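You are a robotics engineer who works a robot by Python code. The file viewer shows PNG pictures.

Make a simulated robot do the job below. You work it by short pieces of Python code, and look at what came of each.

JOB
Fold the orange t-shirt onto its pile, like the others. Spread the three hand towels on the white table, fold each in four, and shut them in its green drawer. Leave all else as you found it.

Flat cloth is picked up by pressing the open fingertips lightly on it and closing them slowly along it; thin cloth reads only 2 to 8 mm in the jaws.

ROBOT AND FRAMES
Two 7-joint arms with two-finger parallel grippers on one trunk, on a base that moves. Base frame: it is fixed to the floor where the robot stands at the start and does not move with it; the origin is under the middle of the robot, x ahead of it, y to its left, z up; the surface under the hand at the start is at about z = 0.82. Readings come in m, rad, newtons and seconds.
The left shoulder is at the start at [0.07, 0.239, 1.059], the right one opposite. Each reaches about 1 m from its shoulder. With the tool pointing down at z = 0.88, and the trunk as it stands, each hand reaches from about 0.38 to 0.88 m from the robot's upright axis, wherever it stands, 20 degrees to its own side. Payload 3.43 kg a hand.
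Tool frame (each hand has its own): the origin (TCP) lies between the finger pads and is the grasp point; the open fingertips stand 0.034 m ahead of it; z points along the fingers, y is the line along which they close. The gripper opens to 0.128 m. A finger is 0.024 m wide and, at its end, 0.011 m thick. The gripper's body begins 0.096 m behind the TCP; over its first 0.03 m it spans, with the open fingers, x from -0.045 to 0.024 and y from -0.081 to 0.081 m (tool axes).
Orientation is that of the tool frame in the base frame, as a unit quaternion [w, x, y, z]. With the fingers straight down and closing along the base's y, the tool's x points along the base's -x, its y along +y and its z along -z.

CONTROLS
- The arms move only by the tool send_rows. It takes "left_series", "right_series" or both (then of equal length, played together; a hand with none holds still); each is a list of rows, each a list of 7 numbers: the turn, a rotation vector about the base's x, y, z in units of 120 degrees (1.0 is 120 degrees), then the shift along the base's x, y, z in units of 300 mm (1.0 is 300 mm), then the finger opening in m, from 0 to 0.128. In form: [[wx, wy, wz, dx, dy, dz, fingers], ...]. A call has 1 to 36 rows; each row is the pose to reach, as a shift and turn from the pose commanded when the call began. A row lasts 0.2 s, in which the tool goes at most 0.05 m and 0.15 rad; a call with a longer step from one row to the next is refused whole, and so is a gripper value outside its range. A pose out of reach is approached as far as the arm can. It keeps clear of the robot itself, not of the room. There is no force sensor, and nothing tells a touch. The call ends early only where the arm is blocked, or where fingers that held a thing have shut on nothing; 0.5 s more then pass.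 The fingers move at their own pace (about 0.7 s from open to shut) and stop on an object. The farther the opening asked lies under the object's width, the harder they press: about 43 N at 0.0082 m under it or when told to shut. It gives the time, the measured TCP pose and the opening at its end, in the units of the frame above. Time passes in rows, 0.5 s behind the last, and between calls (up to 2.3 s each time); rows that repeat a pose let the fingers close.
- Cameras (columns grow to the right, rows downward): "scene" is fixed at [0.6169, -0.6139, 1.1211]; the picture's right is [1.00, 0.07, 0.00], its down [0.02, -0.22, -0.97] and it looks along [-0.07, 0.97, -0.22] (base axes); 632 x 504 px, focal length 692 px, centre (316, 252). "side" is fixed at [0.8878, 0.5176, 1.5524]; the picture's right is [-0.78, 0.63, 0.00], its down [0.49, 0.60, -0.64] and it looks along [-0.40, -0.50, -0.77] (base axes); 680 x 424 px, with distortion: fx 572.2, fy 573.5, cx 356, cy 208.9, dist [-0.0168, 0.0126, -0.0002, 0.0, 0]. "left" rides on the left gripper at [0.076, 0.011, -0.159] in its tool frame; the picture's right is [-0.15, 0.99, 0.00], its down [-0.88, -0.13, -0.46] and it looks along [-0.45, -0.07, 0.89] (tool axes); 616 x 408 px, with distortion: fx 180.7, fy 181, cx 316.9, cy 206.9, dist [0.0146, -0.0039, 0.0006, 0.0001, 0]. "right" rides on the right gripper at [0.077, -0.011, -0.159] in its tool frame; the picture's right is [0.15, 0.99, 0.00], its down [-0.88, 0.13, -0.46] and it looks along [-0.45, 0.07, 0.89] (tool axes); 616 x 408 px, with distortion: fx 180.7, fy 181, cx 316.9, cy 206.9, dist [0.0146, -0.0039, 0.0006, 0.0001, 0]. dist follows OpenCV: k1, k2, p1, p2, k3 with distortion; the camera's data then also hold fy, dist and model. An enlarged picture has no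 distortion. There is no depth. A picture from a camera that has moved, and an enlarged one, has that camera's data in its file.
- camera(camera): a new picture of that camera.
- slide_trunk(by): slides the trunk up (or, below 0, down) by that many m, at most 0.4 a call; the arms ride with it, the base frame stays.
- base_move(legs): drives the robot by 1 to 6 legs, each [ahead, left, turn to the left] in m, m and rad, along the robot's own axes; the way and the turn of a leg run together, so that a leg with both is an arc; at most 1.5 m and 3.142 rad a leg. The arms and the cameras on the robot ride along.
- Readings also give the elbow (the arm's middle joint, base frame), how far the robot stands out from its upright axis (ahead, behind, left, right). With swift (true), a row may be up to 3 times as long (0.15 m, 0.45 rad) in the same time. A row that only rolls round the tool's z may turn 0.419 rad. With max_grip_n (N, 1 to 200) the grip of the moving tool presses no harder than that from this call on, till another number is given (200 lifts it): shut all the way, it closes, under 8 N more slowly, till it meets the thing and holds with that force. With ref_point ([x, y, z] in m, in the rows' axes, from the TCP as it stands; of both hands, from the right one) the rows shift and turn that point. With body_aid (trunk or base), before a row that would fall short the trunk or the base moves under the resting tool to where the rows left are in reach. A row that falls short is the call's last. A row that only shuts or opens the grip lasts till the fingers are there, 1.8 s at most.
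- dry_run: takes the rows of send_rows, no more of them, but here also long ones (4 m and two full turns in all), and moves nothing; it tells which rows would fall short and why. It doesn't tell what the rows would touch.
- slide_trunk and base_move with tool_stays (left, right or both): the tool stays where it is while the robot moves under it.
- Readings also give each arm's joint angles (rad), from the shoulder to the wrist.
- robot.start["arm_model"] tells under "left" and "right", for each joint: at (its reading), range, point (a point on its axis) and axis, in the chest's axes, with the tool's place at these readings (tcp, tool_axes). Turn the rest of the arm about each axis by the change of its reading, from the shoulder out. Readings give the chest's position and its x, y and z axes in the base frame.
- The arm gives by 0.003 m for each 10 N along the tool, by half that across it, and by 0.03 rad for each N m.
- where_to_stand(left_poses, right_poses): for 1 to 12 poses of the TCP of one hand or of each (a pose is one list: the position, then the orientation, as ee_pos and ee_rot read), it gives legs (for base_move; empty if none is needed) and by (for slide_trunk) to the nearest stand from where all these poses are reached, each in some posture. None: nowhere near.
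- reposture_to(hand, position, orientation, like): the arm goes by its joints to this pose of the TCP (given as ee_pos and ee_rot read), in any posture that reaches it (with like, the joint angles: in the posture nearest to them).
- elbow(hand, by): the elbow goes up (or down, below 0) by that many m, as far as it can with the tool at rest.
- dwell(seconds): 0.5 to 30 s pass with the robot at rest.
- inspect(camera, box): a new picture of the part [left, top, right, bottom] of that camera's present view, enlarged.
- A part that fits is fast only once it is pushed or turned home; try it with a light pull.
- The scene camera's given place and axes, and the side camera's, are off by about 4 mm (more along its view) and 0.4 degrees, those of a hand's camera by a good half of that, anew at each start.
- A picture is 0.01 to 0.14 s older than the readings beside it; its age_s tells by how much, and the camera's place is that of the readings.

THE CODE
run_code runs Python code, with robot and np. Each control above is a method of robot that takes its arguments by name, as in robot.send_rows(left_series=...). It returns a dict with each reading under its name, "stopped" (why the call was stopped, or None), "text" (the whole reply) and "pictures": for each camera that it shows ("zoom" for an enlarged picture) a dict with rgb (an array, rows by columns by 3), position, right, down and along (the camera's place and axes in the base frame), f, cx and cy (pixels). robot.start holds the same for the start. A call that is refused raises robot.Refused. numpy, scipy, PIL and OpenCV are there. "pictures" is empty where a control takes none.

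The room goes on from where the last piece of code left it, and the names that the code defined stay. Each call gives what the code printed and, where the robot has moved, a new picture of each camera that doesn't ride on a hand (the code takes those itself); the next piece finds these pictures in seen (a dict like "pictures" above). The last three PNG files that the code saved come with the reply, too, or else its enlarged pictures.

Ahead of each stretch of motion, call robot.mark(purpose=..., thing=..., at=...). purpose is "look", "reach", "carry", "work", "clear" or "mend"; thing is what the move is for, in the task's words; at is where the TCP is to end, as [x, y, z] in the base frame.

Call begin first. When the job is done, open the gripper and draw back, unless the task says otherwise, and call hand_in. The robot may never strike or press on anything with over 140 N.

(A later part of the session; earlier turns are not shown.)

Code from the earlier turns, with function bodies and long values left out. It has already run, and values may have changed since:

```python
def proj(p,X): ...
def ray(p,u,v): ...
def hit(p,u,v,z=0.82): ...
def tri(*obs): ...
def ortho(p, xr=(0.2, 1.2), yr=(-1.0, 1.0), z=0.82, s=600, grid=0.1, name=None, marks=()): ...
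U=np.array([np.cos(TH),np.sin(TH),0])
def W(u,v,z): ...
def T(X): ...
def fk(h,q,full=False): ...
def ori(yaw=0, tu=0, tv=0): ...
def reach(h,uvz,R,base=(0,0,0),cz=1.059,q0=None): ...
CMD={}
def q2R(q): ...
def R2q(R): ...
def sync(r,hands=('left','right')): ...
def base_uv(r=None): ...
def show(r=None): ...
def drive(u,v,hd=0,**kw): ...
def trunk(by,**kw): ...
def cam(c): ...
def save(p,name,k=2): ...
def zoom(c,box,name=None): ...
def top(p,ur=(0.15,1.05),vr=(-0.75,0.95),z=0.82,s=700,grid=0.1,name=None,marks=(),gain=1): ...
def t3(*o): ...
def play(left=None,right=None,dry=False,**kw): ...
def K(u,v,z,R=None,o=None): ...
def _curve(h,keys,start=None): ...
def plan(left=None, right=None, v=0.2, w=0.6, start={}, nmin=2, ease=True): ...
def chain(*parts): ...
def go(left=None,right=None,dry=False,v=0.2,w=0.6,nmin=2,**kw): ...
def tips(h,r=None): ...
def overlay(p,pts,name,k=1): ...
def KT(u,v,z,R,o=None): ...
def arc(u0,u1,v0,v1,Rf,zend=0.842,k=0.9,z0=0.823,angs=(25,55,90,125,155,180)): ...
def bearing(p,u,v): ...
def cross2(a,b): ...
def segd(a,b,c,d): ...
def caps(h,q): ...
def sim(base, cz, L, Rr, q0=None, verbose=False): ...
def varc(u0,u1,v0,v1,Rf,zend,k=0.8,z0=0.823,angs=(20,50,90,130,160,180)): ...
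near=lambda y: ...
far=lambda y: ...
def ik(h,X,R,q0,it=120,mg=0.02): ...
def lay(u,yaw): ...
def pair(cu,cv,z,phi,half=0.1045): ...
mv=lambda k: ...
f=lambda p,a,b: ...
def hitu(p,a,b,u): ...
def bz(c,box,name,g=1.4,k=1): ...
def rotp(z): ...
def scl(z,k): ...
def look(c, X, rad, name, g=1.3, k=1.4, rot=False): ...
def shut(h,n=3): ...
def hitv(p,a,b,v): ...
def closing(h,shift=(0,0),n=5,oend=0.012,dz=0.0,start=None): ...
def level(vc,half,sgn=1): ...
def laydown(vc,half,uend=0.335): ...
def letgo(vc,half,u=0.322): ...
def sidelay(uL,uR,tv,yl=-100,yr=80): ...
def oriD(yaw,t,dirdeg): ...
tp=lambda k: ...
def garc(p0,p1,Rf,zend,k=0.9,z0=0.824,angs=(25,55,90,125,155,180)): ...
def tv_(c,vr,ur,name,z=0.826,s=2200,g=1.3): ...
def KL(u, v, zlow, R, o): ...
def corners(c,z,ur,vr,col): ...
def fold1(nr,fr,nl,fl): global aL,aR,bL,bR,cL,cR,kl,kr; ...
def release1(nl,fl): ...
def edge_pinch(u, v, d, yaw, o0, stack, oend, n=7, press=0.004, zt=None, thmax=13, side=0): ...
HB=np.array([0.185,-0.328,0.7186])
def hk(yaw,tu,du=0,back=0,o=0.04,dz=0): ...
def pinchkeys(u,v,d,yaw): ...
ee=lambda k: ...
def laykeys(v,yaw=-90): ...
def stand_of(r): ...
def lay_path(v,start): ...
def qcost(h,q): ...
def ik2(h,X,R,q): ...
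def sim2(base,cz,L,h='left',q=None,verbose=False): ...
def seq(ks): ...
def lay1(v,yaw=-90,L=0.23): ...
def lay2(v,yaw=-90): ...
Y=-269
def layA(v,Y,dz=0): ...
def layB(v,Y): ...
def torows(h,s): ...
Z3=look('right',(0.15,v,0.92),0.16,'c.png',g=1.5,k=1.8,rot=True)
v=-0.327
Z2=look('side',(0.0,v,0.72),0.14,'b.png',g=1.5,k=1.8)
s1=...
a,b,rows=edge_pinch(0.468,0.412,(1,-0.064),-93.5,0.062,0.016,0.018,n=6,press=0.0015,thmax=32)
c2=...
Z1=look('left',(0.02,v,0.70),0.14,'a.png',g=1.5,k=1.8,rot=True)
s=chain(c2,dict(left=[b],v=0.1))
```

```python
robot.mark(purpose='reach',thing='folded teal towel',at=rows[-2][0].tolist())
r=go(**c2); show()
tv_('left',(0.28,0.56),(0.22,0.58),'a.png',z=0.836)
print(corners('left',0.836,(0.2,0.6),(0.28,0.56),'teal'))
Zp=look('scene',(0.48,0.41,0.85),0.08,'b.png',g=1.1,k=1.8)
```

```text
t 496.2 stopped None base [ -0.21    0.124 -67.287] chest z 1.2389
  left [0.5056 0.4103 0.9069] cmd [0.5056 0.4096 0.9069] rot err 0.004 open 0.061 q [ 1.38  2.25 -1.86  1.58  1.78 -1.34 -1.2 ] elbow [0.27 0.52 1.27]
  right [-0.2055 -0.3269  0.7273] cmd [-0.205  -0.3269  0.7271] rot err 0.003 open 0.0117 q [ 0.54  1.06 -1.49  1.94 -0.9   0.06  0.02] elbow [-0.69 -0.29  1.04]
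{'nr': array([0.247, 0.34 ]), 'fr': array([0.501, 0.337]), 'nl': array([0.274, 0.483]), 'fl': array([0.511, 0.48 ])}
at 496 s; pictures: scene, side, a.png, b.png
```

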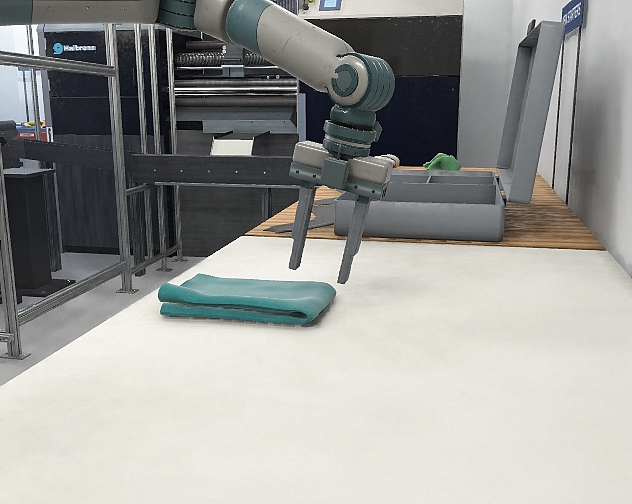

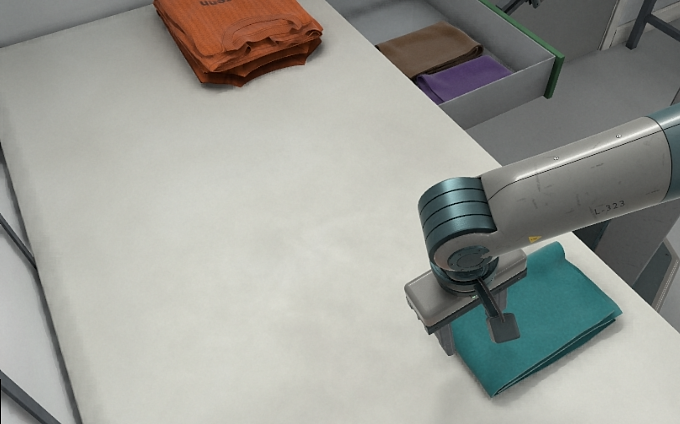

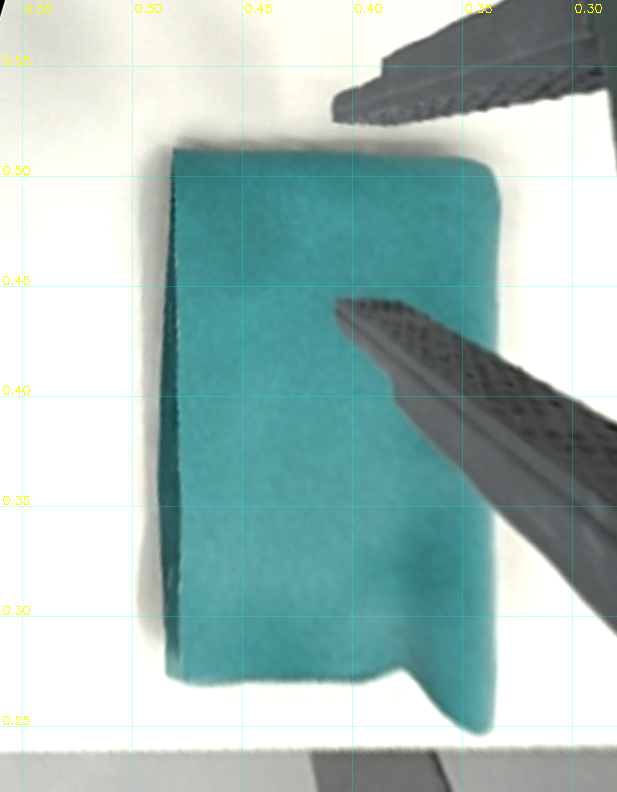

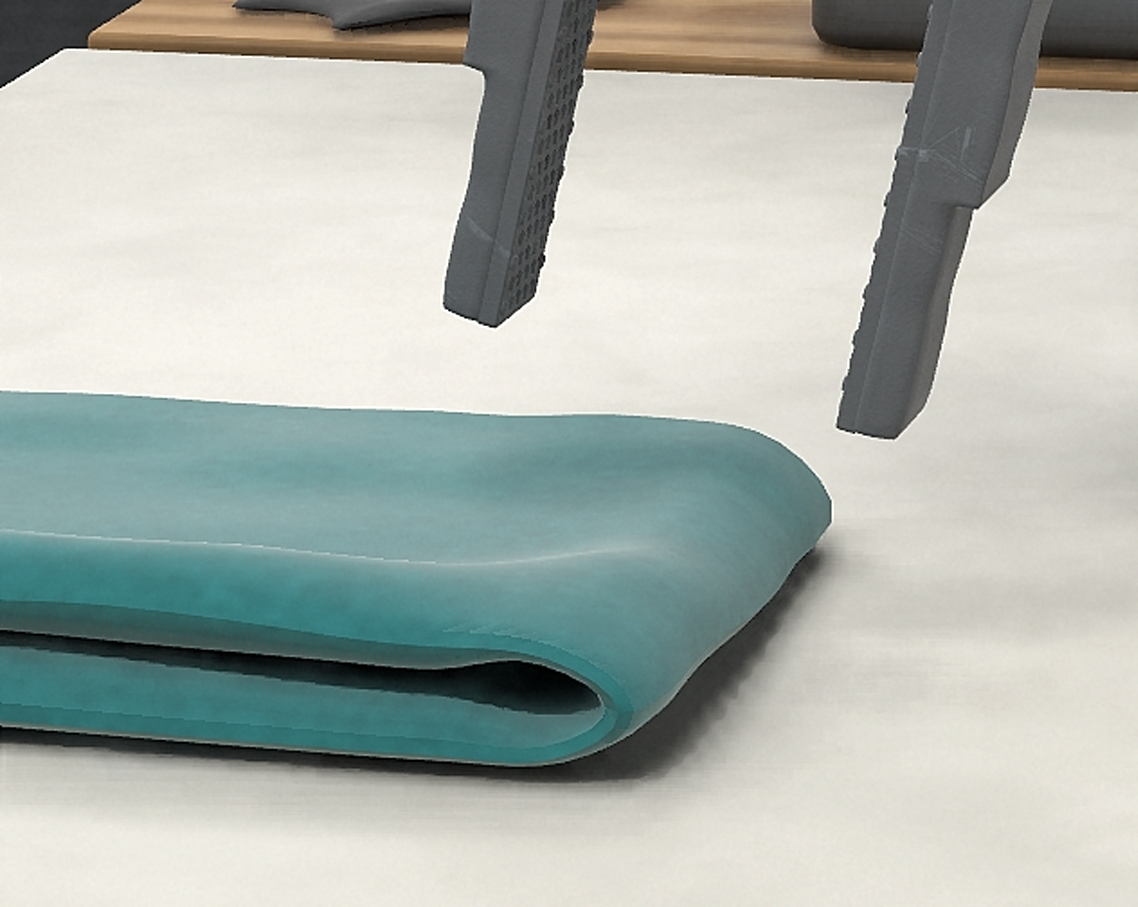

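```python
a,b,rows=edge_pinch(0.471,0.409,(1,-0.026),-91.5,0.062,0.016,0.018,n=6,press=0.0015,thmax=32)
v=-0.496; Y=-270.5
s=plan(left=[b],v=0.1)['left']+rows[:-1]
ks=[KT(0.468,0.409,0.875,ori(-91.5,-26),0.0),KT(0.425,0.40,0.975,ori(-92,-12),0.0),KT(0.41,0.36,1.055,ori(-97,-2),0.0),KT(0.43,0.2,1.10,ori(-120,3),0.0),KT(0.37,-0.03,1.105,ori(-162,3),0.0),KT(0.225,-0.22,1.11,ori(-208,3),0.0),KT(0.155,-0.42,1.09,ori(-253,3),0.0),KT(0.14,v,1.04,ori(Y,4),0.0)]
rest=layA(v,Y,-0.02)+[KT(-0.028,v,0.765,ori(Y,11),0.0),KT(-0.074,v,0.70,ori(Y,11),0.0)]
car=plan(left=ks,v=0.2,w=0.72,start={'left':s[-1]})['left']; lay=plan(left=rest,start={'left':car[-1]})['left']; print(len(car))
d=play(left=s+car+lay,dry=True)
if 'every row' in d['text']:
    r=play(left=s); show()
    Zp=look('scene',(0.47,0.41,0.85),0.08,'b.png',g=1.1,k=1.8)
    look('left',(0.46,0.41,0.84),0.09,'a.png',g=1.5,k=1.8,rot=True)
```

```text
32
every row is in reach
t 499.3 stopped None base [ -0.21    0.124 -67.287] chest z 1.239
  left [0.496  0.4081 0.8616] cmd [0.4966 0.4083 0.8595] rot err 0.007 open 0.0091 q [ 1.48  2.02 -2.12  1.24  1.99 -1.54 -1.34] elbow [0.34 0.46 1.24]
  right [-0.2055 -0.3269  0.7273] cmd [-0.205  -0.3269  0.7271] rot err 0.003 open 0.0117 q [ 0.54  1.06 -1.49  1.94 -0.9   0.06  0.02] elbow [-0.69 -0.29  1.04]
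at 499 s; pictures: scene, side, b.png, a.png
```

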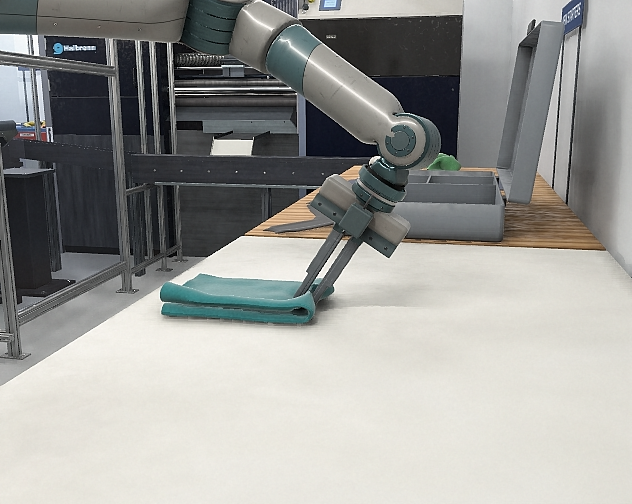

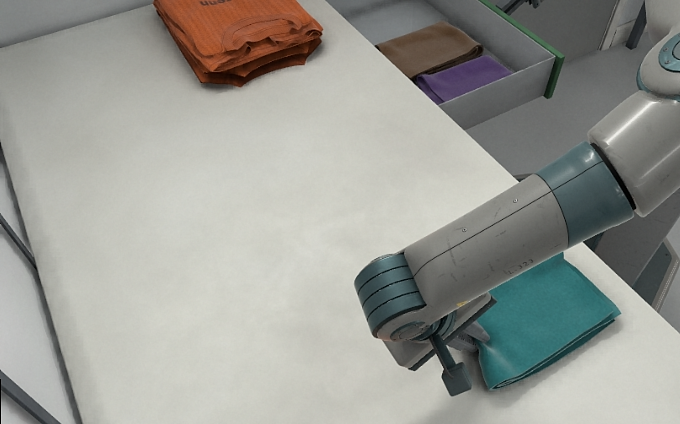

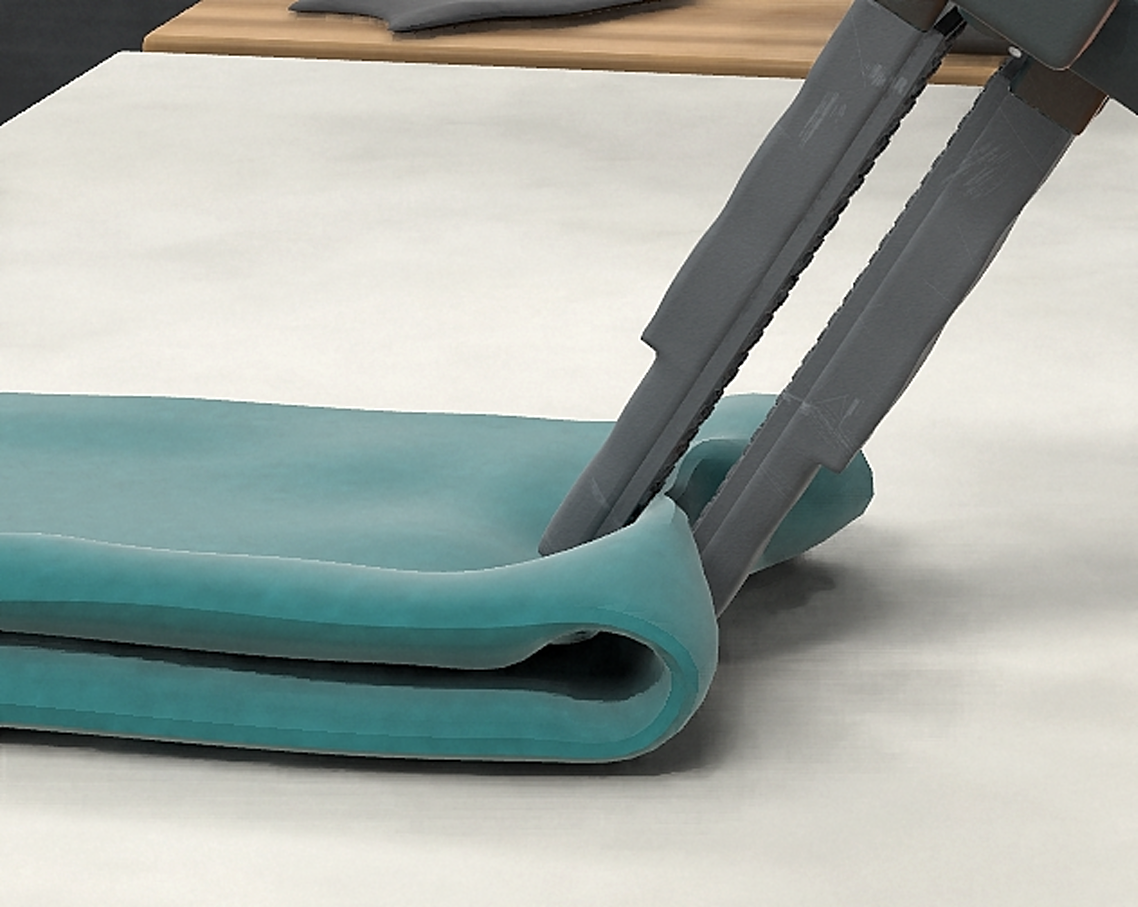

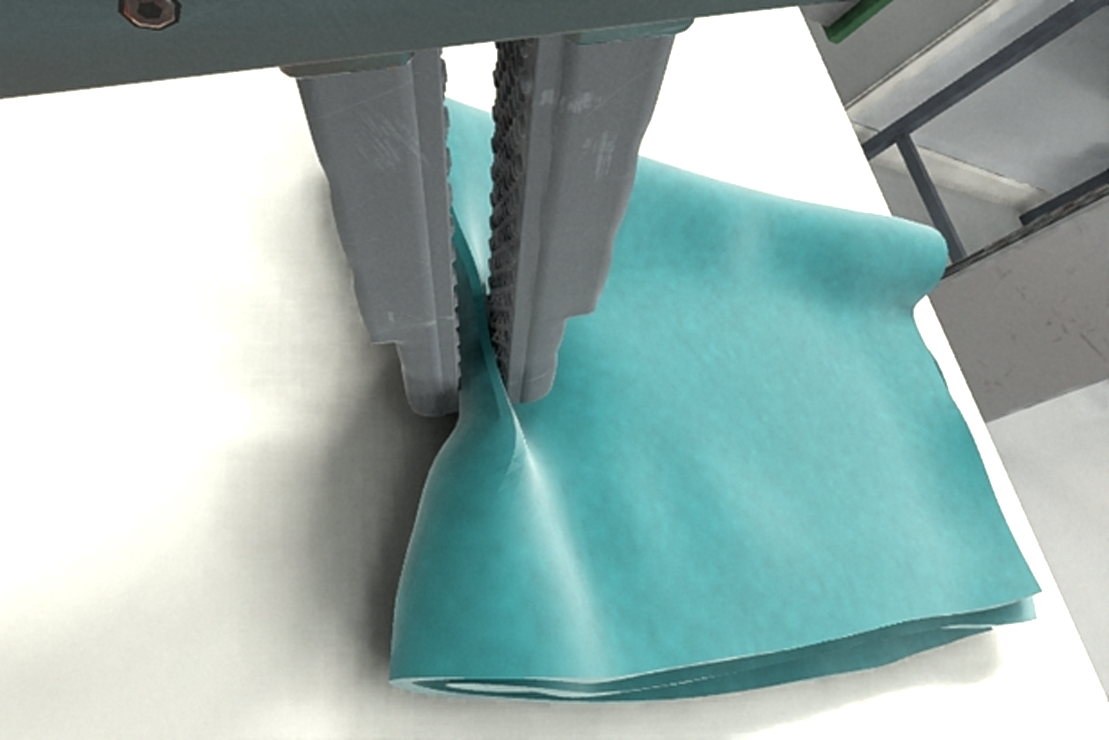

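```python
robot.mark(purpose='carry',thing='folded teal towel',at=rest[-1][0].tolist())
r=go(left=ks,v=0.2,w=0.72); show()
Z1=look('left',(0.15,v,0.85),0.2,'a.png',g=1.4,k=1.8,rot=True)
Z2=look('side',(0.10,-0.42,0.76),0.16,'b.png',g=1.5,k=1.8)
Z3=look('right',(0.15,v,0.92),0.16,'c.png',g=1.5,k=1.8,rot=True)
```

```text
t 507.1 stopped None base [ -0.21    0.124 -67.287] chest z 1.2371
  left [ 0.1371 -0.4957  1.0743] cmd [ 0.1376 -0.496   1.0739] rot err 0.007 open 0.0078 q [ 1.68  0.29 -1.54  1.28  1.59 -1.68 -2.56] elbow [ 0.28 -0.19  1.28]
  right [-0.2055 -0.3269  0.7272] cmd [-0.205  -0.3269  0.7271] rot err 0.004 open 0.0117 q [ 0.55  1.06 -1.5   1.96 -0.91  0.05  0.03] elbow [-0.69 -0.29  1.04]
at 509 s; pictures: scene, side, a.png, b.png, c.png
```

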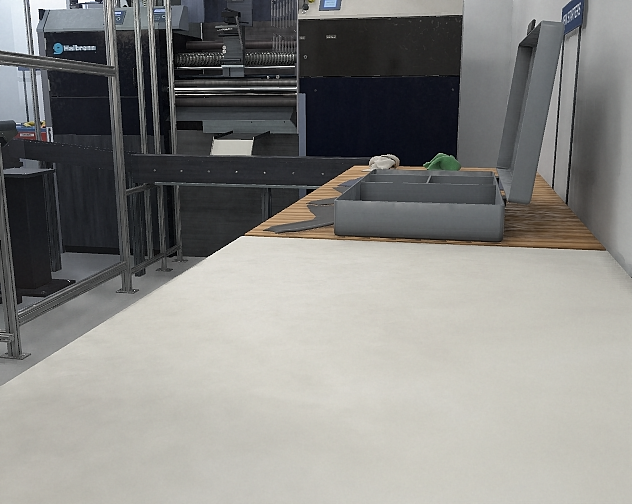

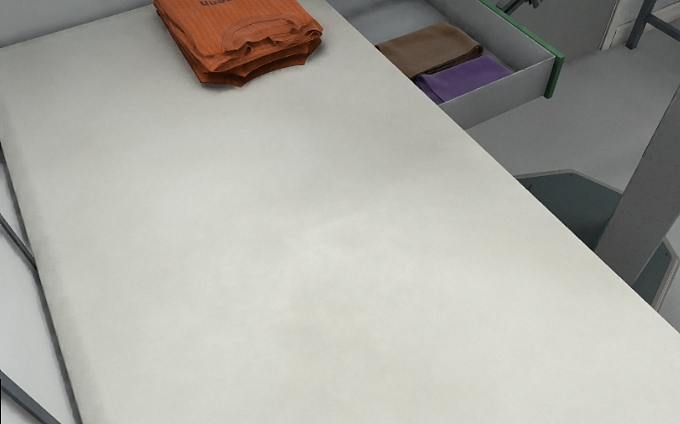

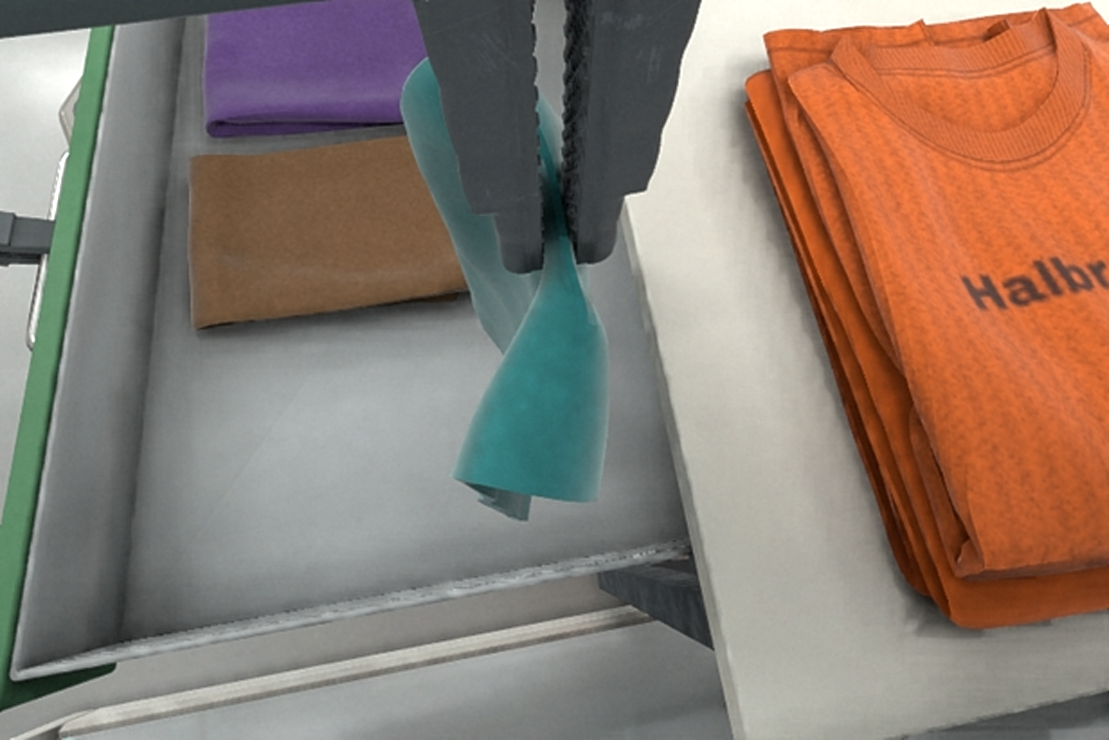

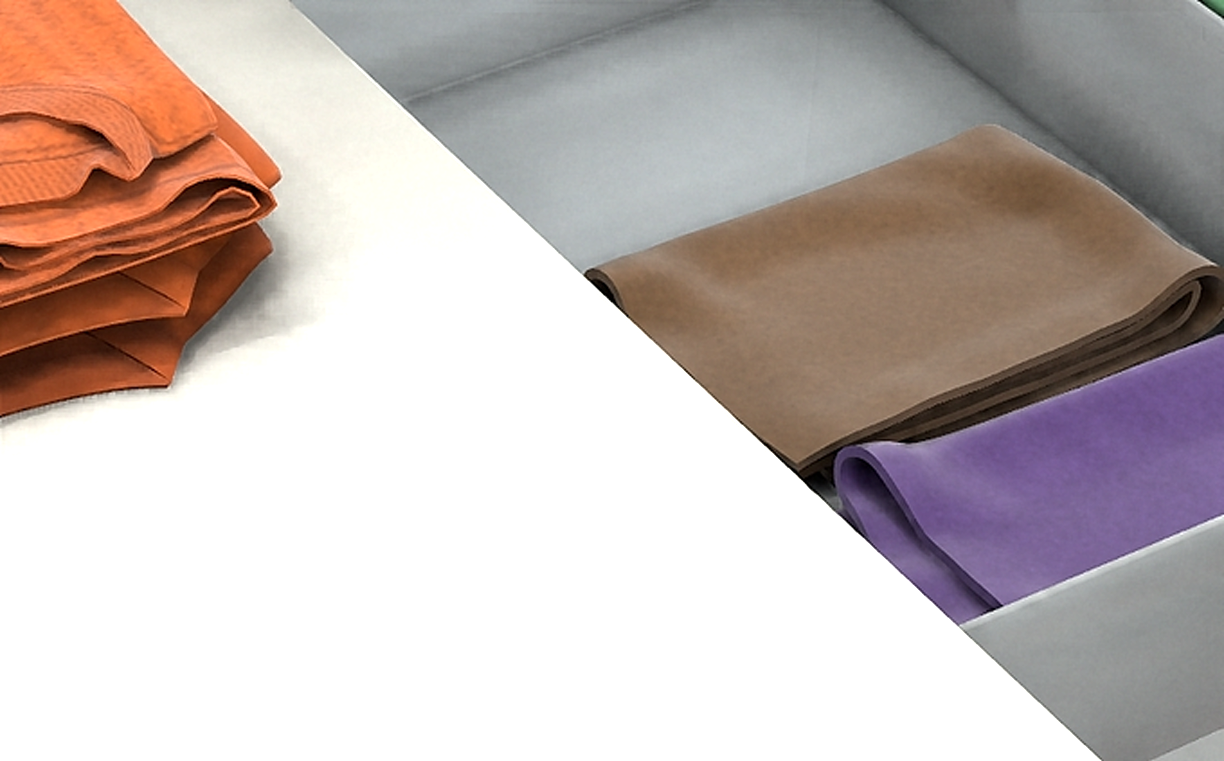

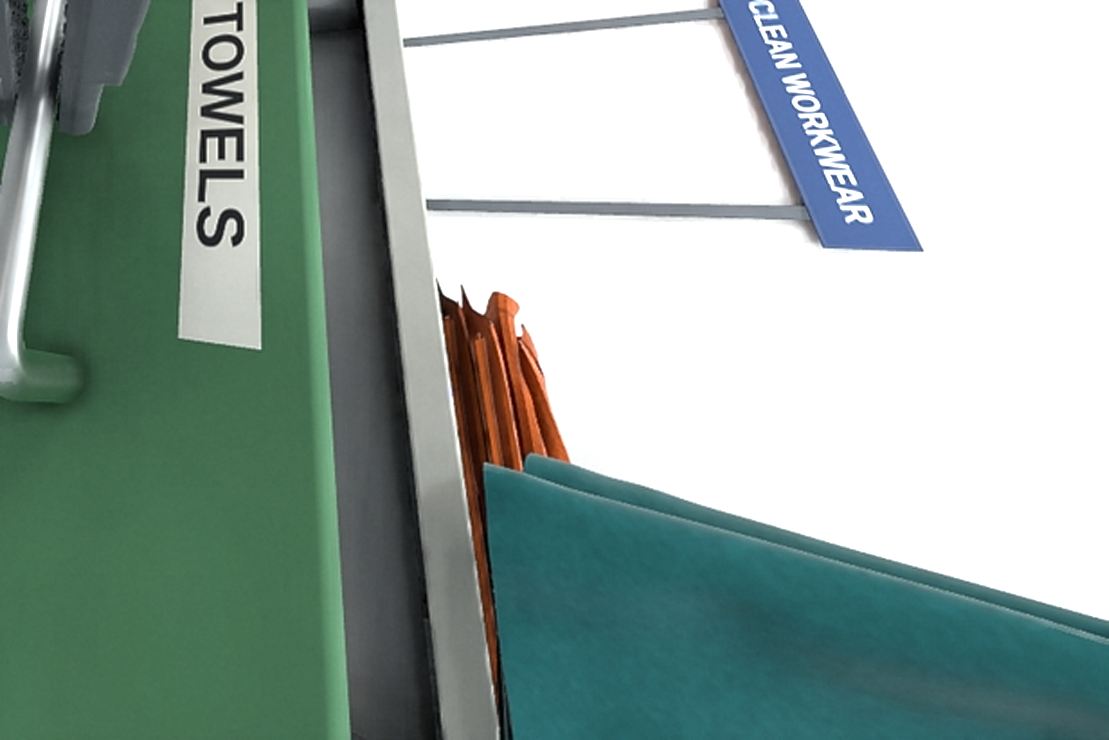

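```python
for u_ in (0.10,0.125): print('left corner',hitu(Z3,484,463,u_),hitu(Z3,527,457,u_+0.03))
print('right corner',T(hit(Z1,528,520,0.83)),T(hit(Z1,480,503,0.83)),'left low',T(hit(Z1,500,350,0.83)))
print('wall',T(hit(Z1,400,590,0.7825)),'brown edge',T(hit(Z1,330,312,0.688)))
print('crease corners',T(hit(Z1,455,478,1.025)),T(hit(Z1,405,90,1.03)))
```

```text
left corner [ 0.1    -0.4214  0.8323] [ 0.13   -0.4161  0.853 ]
left corner [ 0.125  -0.4225  0.8331] [ 0.155  -0.4167  0.8549]
right corner [ 0.1286 -0.5672  0.83  ] [ 0.1049 -0.5556  0.83  ] left low [ 0.1244 -0.4783  0.83  ]
wall [ 0.056  -0.5902  0.7825] brown edge [-1.000e-04 -3.978e-01  6.880e-01]
crease corners [ 0.1034 -0.5563  1.025 ] [ 0.0974 -0.4316  1.03  ]
at 509 s; pictures: none, as the robot has not moved
```

```python
v=-0.497
r=go(left=layA(v,Y,-0.02)+[KT(-0.026,v,0.765,ori(Y,11),0.0),KT(-0.071,v,0.70,ori(Y,11),0.0)],v=0.125); show()
Z1=look('left',(0.0,v,0.70),0.14,'a.png',g=1.6,k=1.8,rot=True)
Z2=look('side',(0.0,-0.42,0.72),0.14,'b.png',g=1.5,k=1.8)
```

```text
t 513.1 stopped None base [ -0.21    0.124 -67.287] chest z 1.2383
  left [-0.0784 -0.4965  0.735 ] cmd [-0.0775 -0.497   0.7334] rot err 0.009 open 0.0078 q [ 1.21 -0.2  -1.8   0.9   1.23 -1.37 -2.33] elbow [ 0.08 -0.24  1.08]
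  right [-0.2056 -0.3269  0.7272] cmd [-0.205  -0.3269  0.7271] rot err 0.003 open 0.0117 q [ 0.55  1.06 -1.5   1.95 -0.91  0.05  0.03] elbow [-0.69 -0.29  1.04]
at 513 s; pictures: scene, side, a.png, b.png
```

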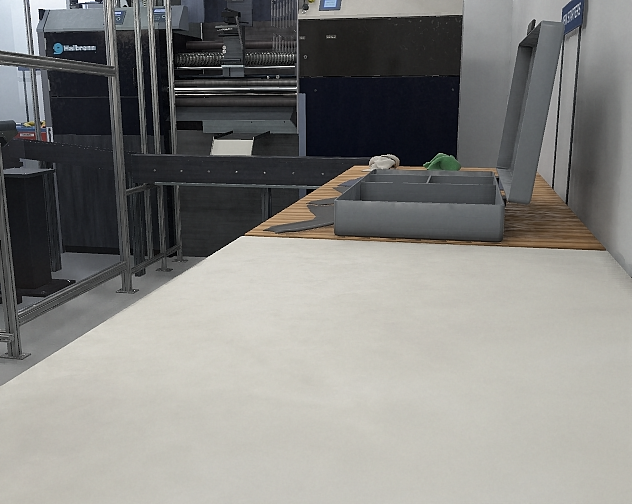

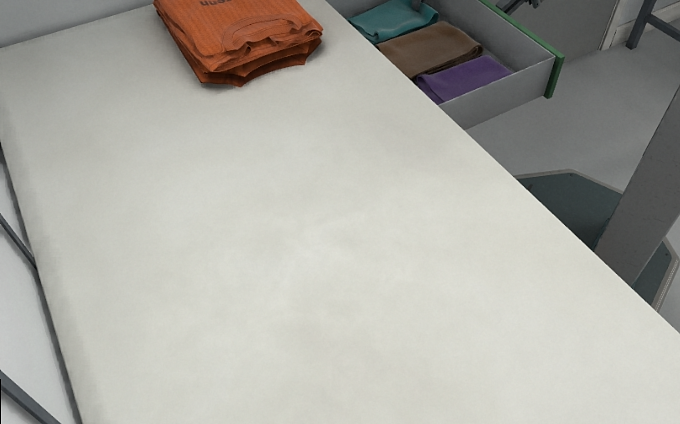

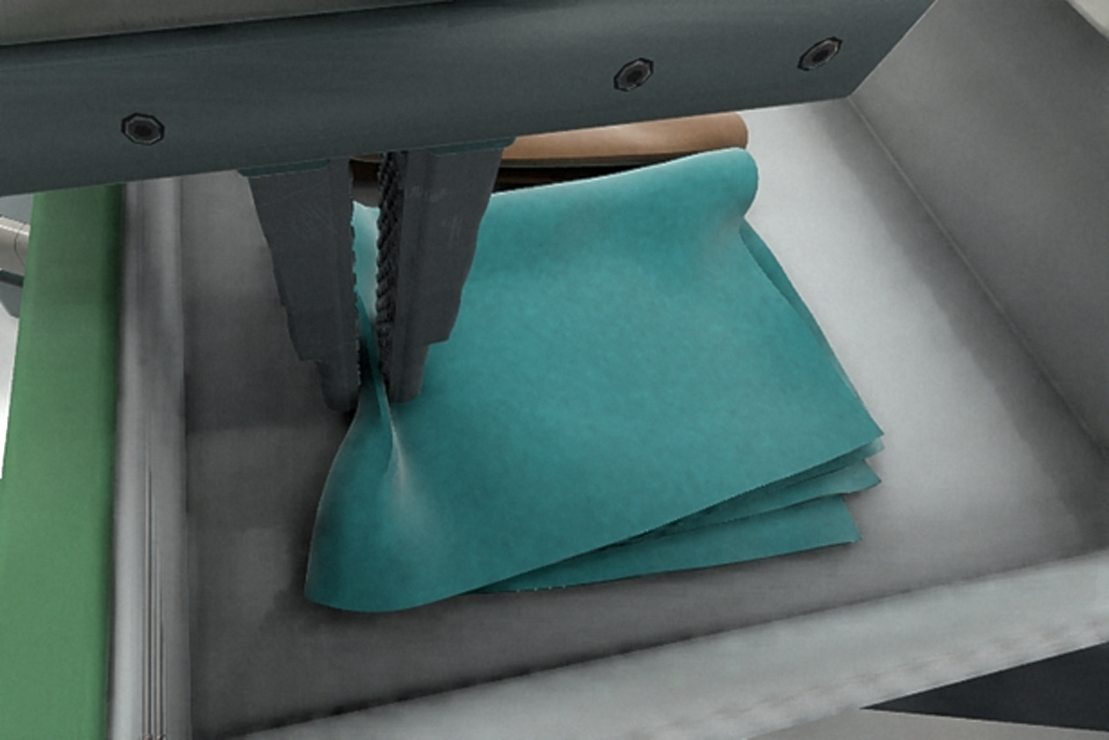

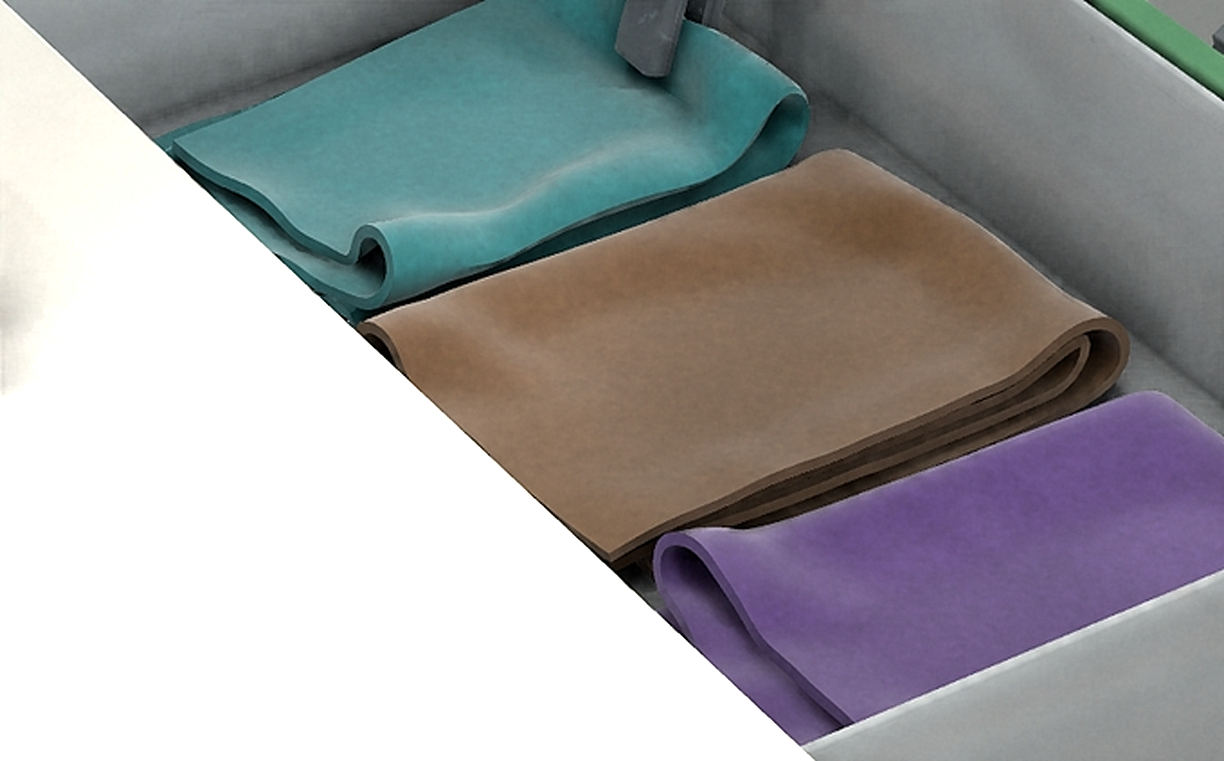

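```python
print('top corner',T(hit(Z1,883,433,0.698)),'bottom',T(hit(Z1,858,540,0.685)))
s1=chain(dict(left=[KT(-0.077,v,0.705,ori(Y,4),0.03)],nmin=3,ease=False),dict(left=[KT(-0.078,v,0.76,ori(Y,3),0.03),KT(-0.02,v+0.005,0.84,ori(Y+5,2),0.04)],v=0.16))
robot.mark(purpose='clear',thing='folded teal towel',at=s1['left'][-1][0].tolist())
r=play(**s1); show()
Z1=look('left',(0.02,v,0.70),0.14,'a.png',g=1.6,k=1.8,rot=True)
tv_('left',(-0.62,-0.3),(-0.16,0.2),'b.png',z=0.693,s=2200,g=1.6)
Z2=look('side',(0.0,-0.42,0.72),0.14,'c.png',g=1.5,k=1.8)
```

```text
top corner [ 0.1387 -0.5351  0.698 ] bottom [ 0.1158 -0.5721  0.685 ]
t 515.5 stopped None base [ -0.21    0.124 -67.287] chest z 1.2379
  left [-0.0219 -0.491   0.8749] cmd [-0.0212 -0.492   0.874 ] rot err 0.003 open 0.041 q [ 1.39  0.06 -1.63  1.27  1.39 -1.48 -2.23] elbow [ 0.19 -0.24  1.16]
  right [-0.2057 -0.3269  0.7273] cmd [-0.205  -0.3269  0.7271] rot err 0.006 open 0.0117 q [ 0.55  1.06 -1.5   1.95 -0.91  0.06  0.03] elbow [-0.69 -0.29  1.04]
at 516 s; pictures: scene, side, a.png, b.png, c.png
```

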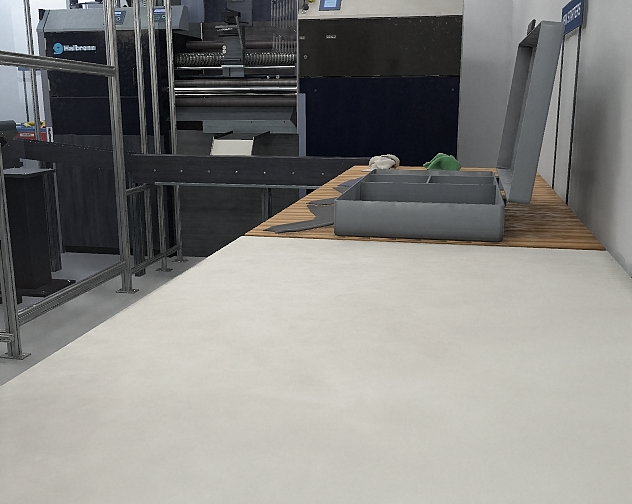

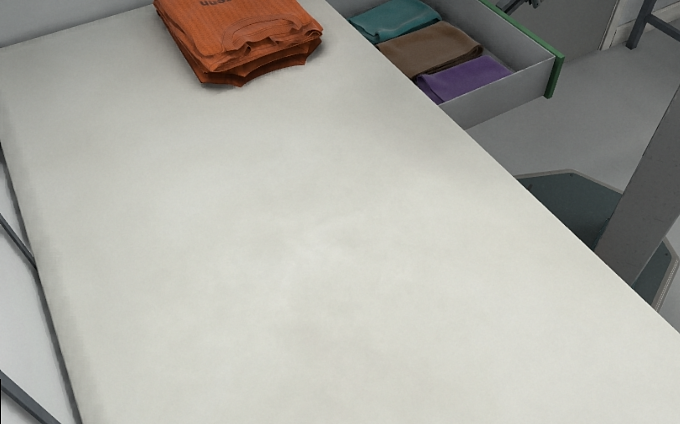

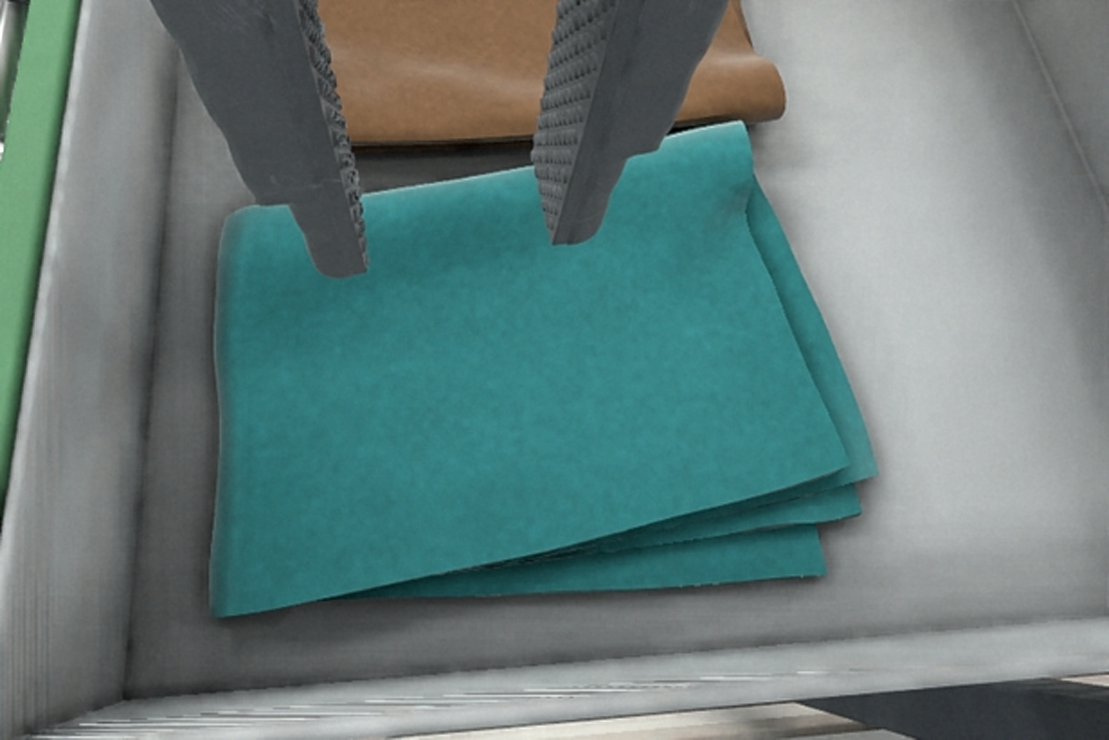

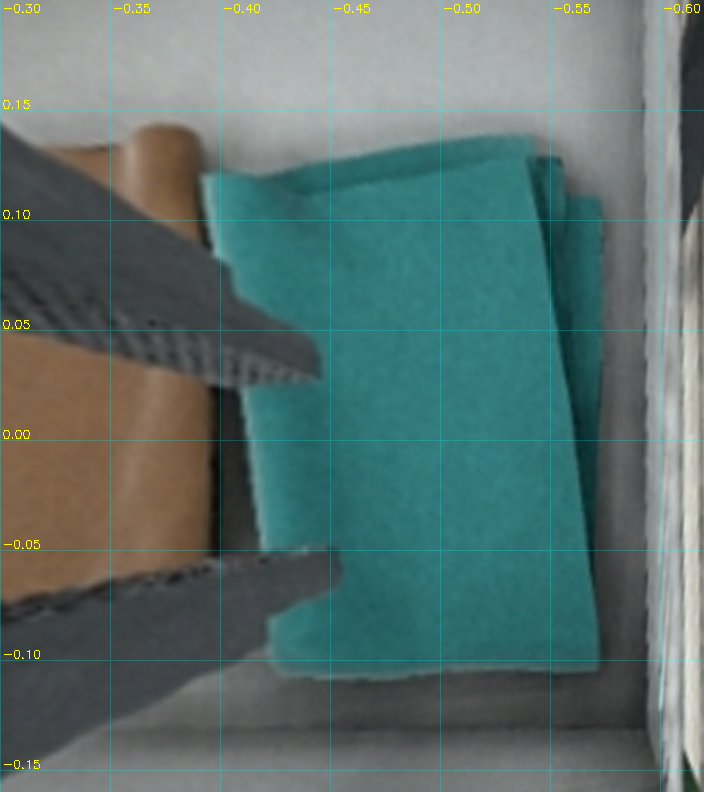

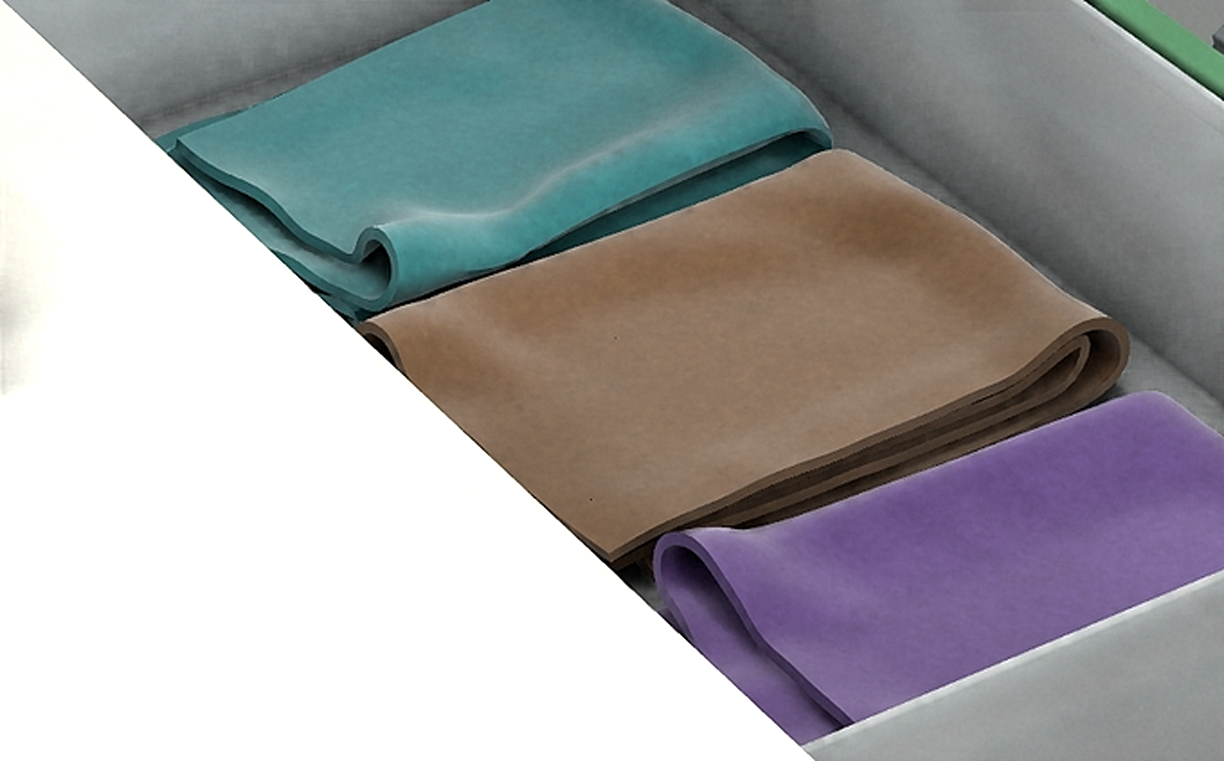

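```python
kl=[KT(0.12,-0.33,0.94,ori(-235,2),0.06),KT(0.27,-0.15,0.97,ori(-200,2),0.07),KT(0.38,-0.03,0.97,ori(-170,2),0.08)]
d=go(left=kl,dry=True)
pr,Rr,_=CMD['right']
def push(u): return (pr+U*(u-T(pr)[0]),Rr,0.0)
d2=go(right=[push(0.183)],dry=True)
if 'every row' in d['text'] and 'every row' in d2['text']:
    robot.mark(purpose='clear',thing='left hand, out of the drawer',at=kl[-1][0].tolist())
    r=go(left=kl,v=0.22,w=0.7); show()
    Z2=look('side',(0.0,-0.33,0.72),0.2,'a.png',g=1.4,k=1.8)
    robot.mark(purpose='work',thing='green drawer (push shut)',at=push(0.1733)[0].tolist())
    s=chain(dict(right=[push(0.155)],v=0.13),dict(right=[push(0.183)],v=0.04,ease=False))
    r=play(**s); show()
    save(rotp(cam('right')),'b.png',2)
```

```text
every row is in reach
every row is in reach
t 520.0 stopped None base [ -0.21    0.124 -67.287] chest z 1.2386
  left [ 0.3777 -0.0298  1.0043] cmd [ 0.3788 -0.03    1.004 ] rot err 0.004 open 0.0789 q [ 1.44  1.6  -1.43  2.31  1.54 -1.58 -1.09] elbow [0.44 0.3  1.24]
  right [-0.2057 -0.3269  0.7273] cmd [-0.205  -0.3269  0.7271] rot err 0.003 open 0.0117 q [ 0.54  1.06 -1.49  1.95 -0.91  0.06  0.03] elbow [-0.69 -0.28  1.04]
t 524.3 stopped None base [ -0.211   0.124 -67.287] chest z 1.2387
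  left [ 0.377 -0.03   1.005] cmd [ 0.3788 -0.03    1.004 ] rot err 0.004 open 0.0789 q [ 1.44  1.6  -1.43  2.3   1.54 -1.58 -1.09] elbow [0.44 0.3  1.24]
  right [ 0.1725 -0.3275  0.7273] cmd [ 0.183  -0.3269  0.7271] rot err 0.008 open 0.0117 q [ 1.09  0.18 -2.01  1.46 -0.35 -0.29  0.05] elbow [-0.31 -0.39  1.03]
at 524 s; pictures: scene, side, a.png, b.png
```

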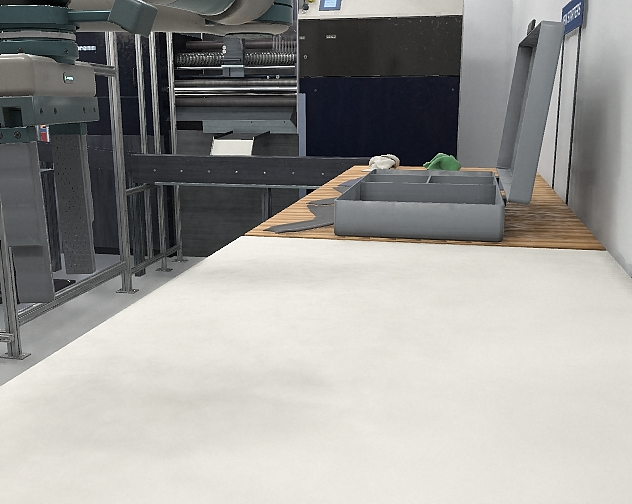

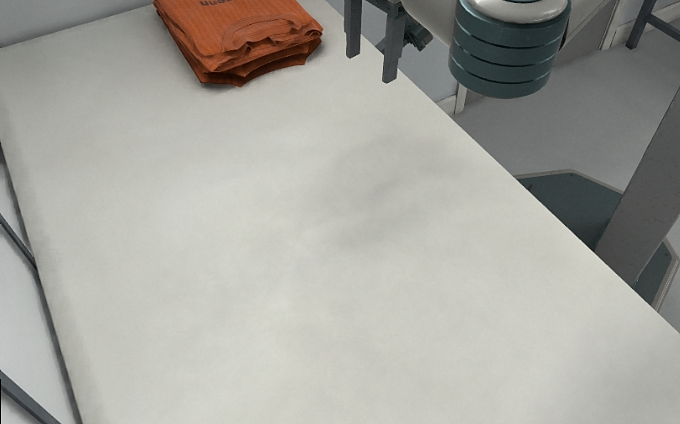

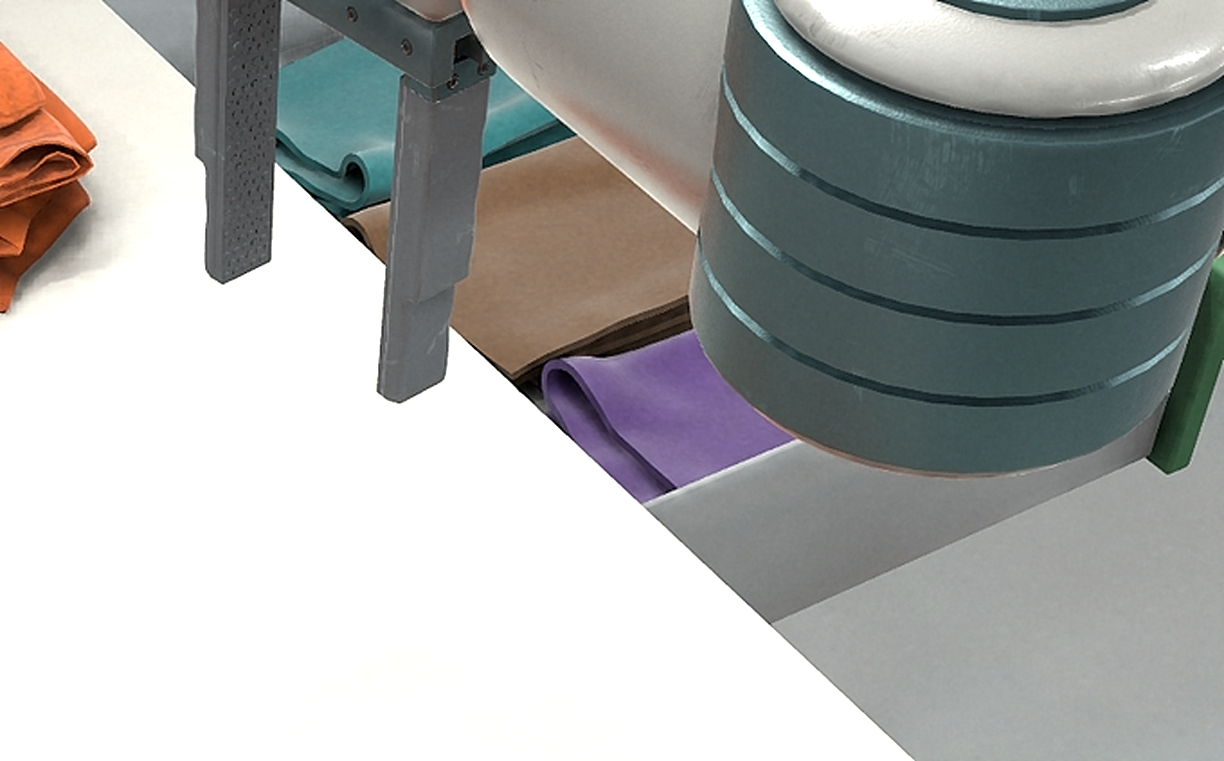

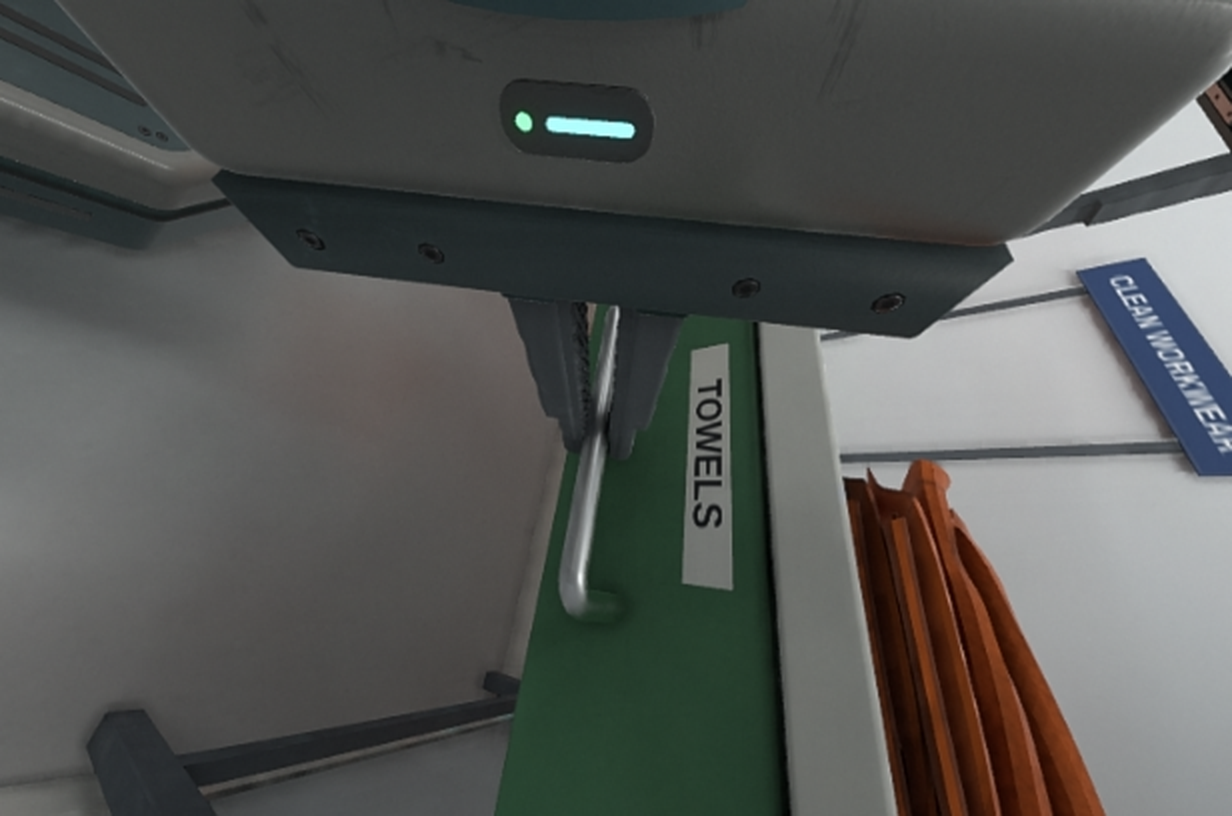

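```python
kend=K(0.02,-0.328,0.83,ori(90,50),0.08)
robot.mark(purpose='clear',thing='handle of the green drawer',at=kend[0].tolist())
p0=push(0.174)
s=[p0,(p0[0],p0[1],0.04)]
s+=plan(right=[hk(90,60,back=0.045,o=0.04),K(0.07,-0.328,0.795,ori(90,55),0.06),kend],start={'right':s[-1]},v=0.15)['right']
d=play(right=s,dry=True)
if 'every row' in d['text']:
    r=play(right=s); show()
    p=cam('right'); save(rotp(p),'a.png',2)
    Zg=look('right',HB,0.11,'b.png',g=1.5,k=1.8,rot=True)
    print([np.round(proj(Zg,W(*X))) for X in ((0.185,-0.27,0.7198),(0.185,-0.328,0.7198),(0.185,-0.39,0.7198),(0.227,-0.2634,0.7717),(0.227,-0.2628,0.7489))])
    look('side',(0.45,-0.42,0.86),0.2,'c.png',g=1.2,k=1.8)
```

```text
every row is in reach
t 527.5 stopped None base [ -0.21    0.124 -67.287] chest z 1.2383
  left [ 0.3789 -0.03    1.004 ] cmd [ 0.3788 -0.03    1.004 ] rot err 0.004 open 0.0789 q [ 1.44  1.6  -1.43  2.31  1.54 -1.58 -1.09] elbow [0.44 0.3  1.24]
  right [ 0.0199 -0.3285  0.8299] cmd [ 0.02  -0.328  0.83 ] rot err 0.003 open 0.0798 q [ 1.49  0.44 -2.28  2.05 -0.1  -0.49  0.  ] elbow [-0.4  -0.46  1.18]
[array([571., 185.]), array([549., 367.]), array([522., 593.]), array([782., 194.]), array([719., 200.])]
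at 528 s; pictures: scene, side, a.png, b.png, c.png
```

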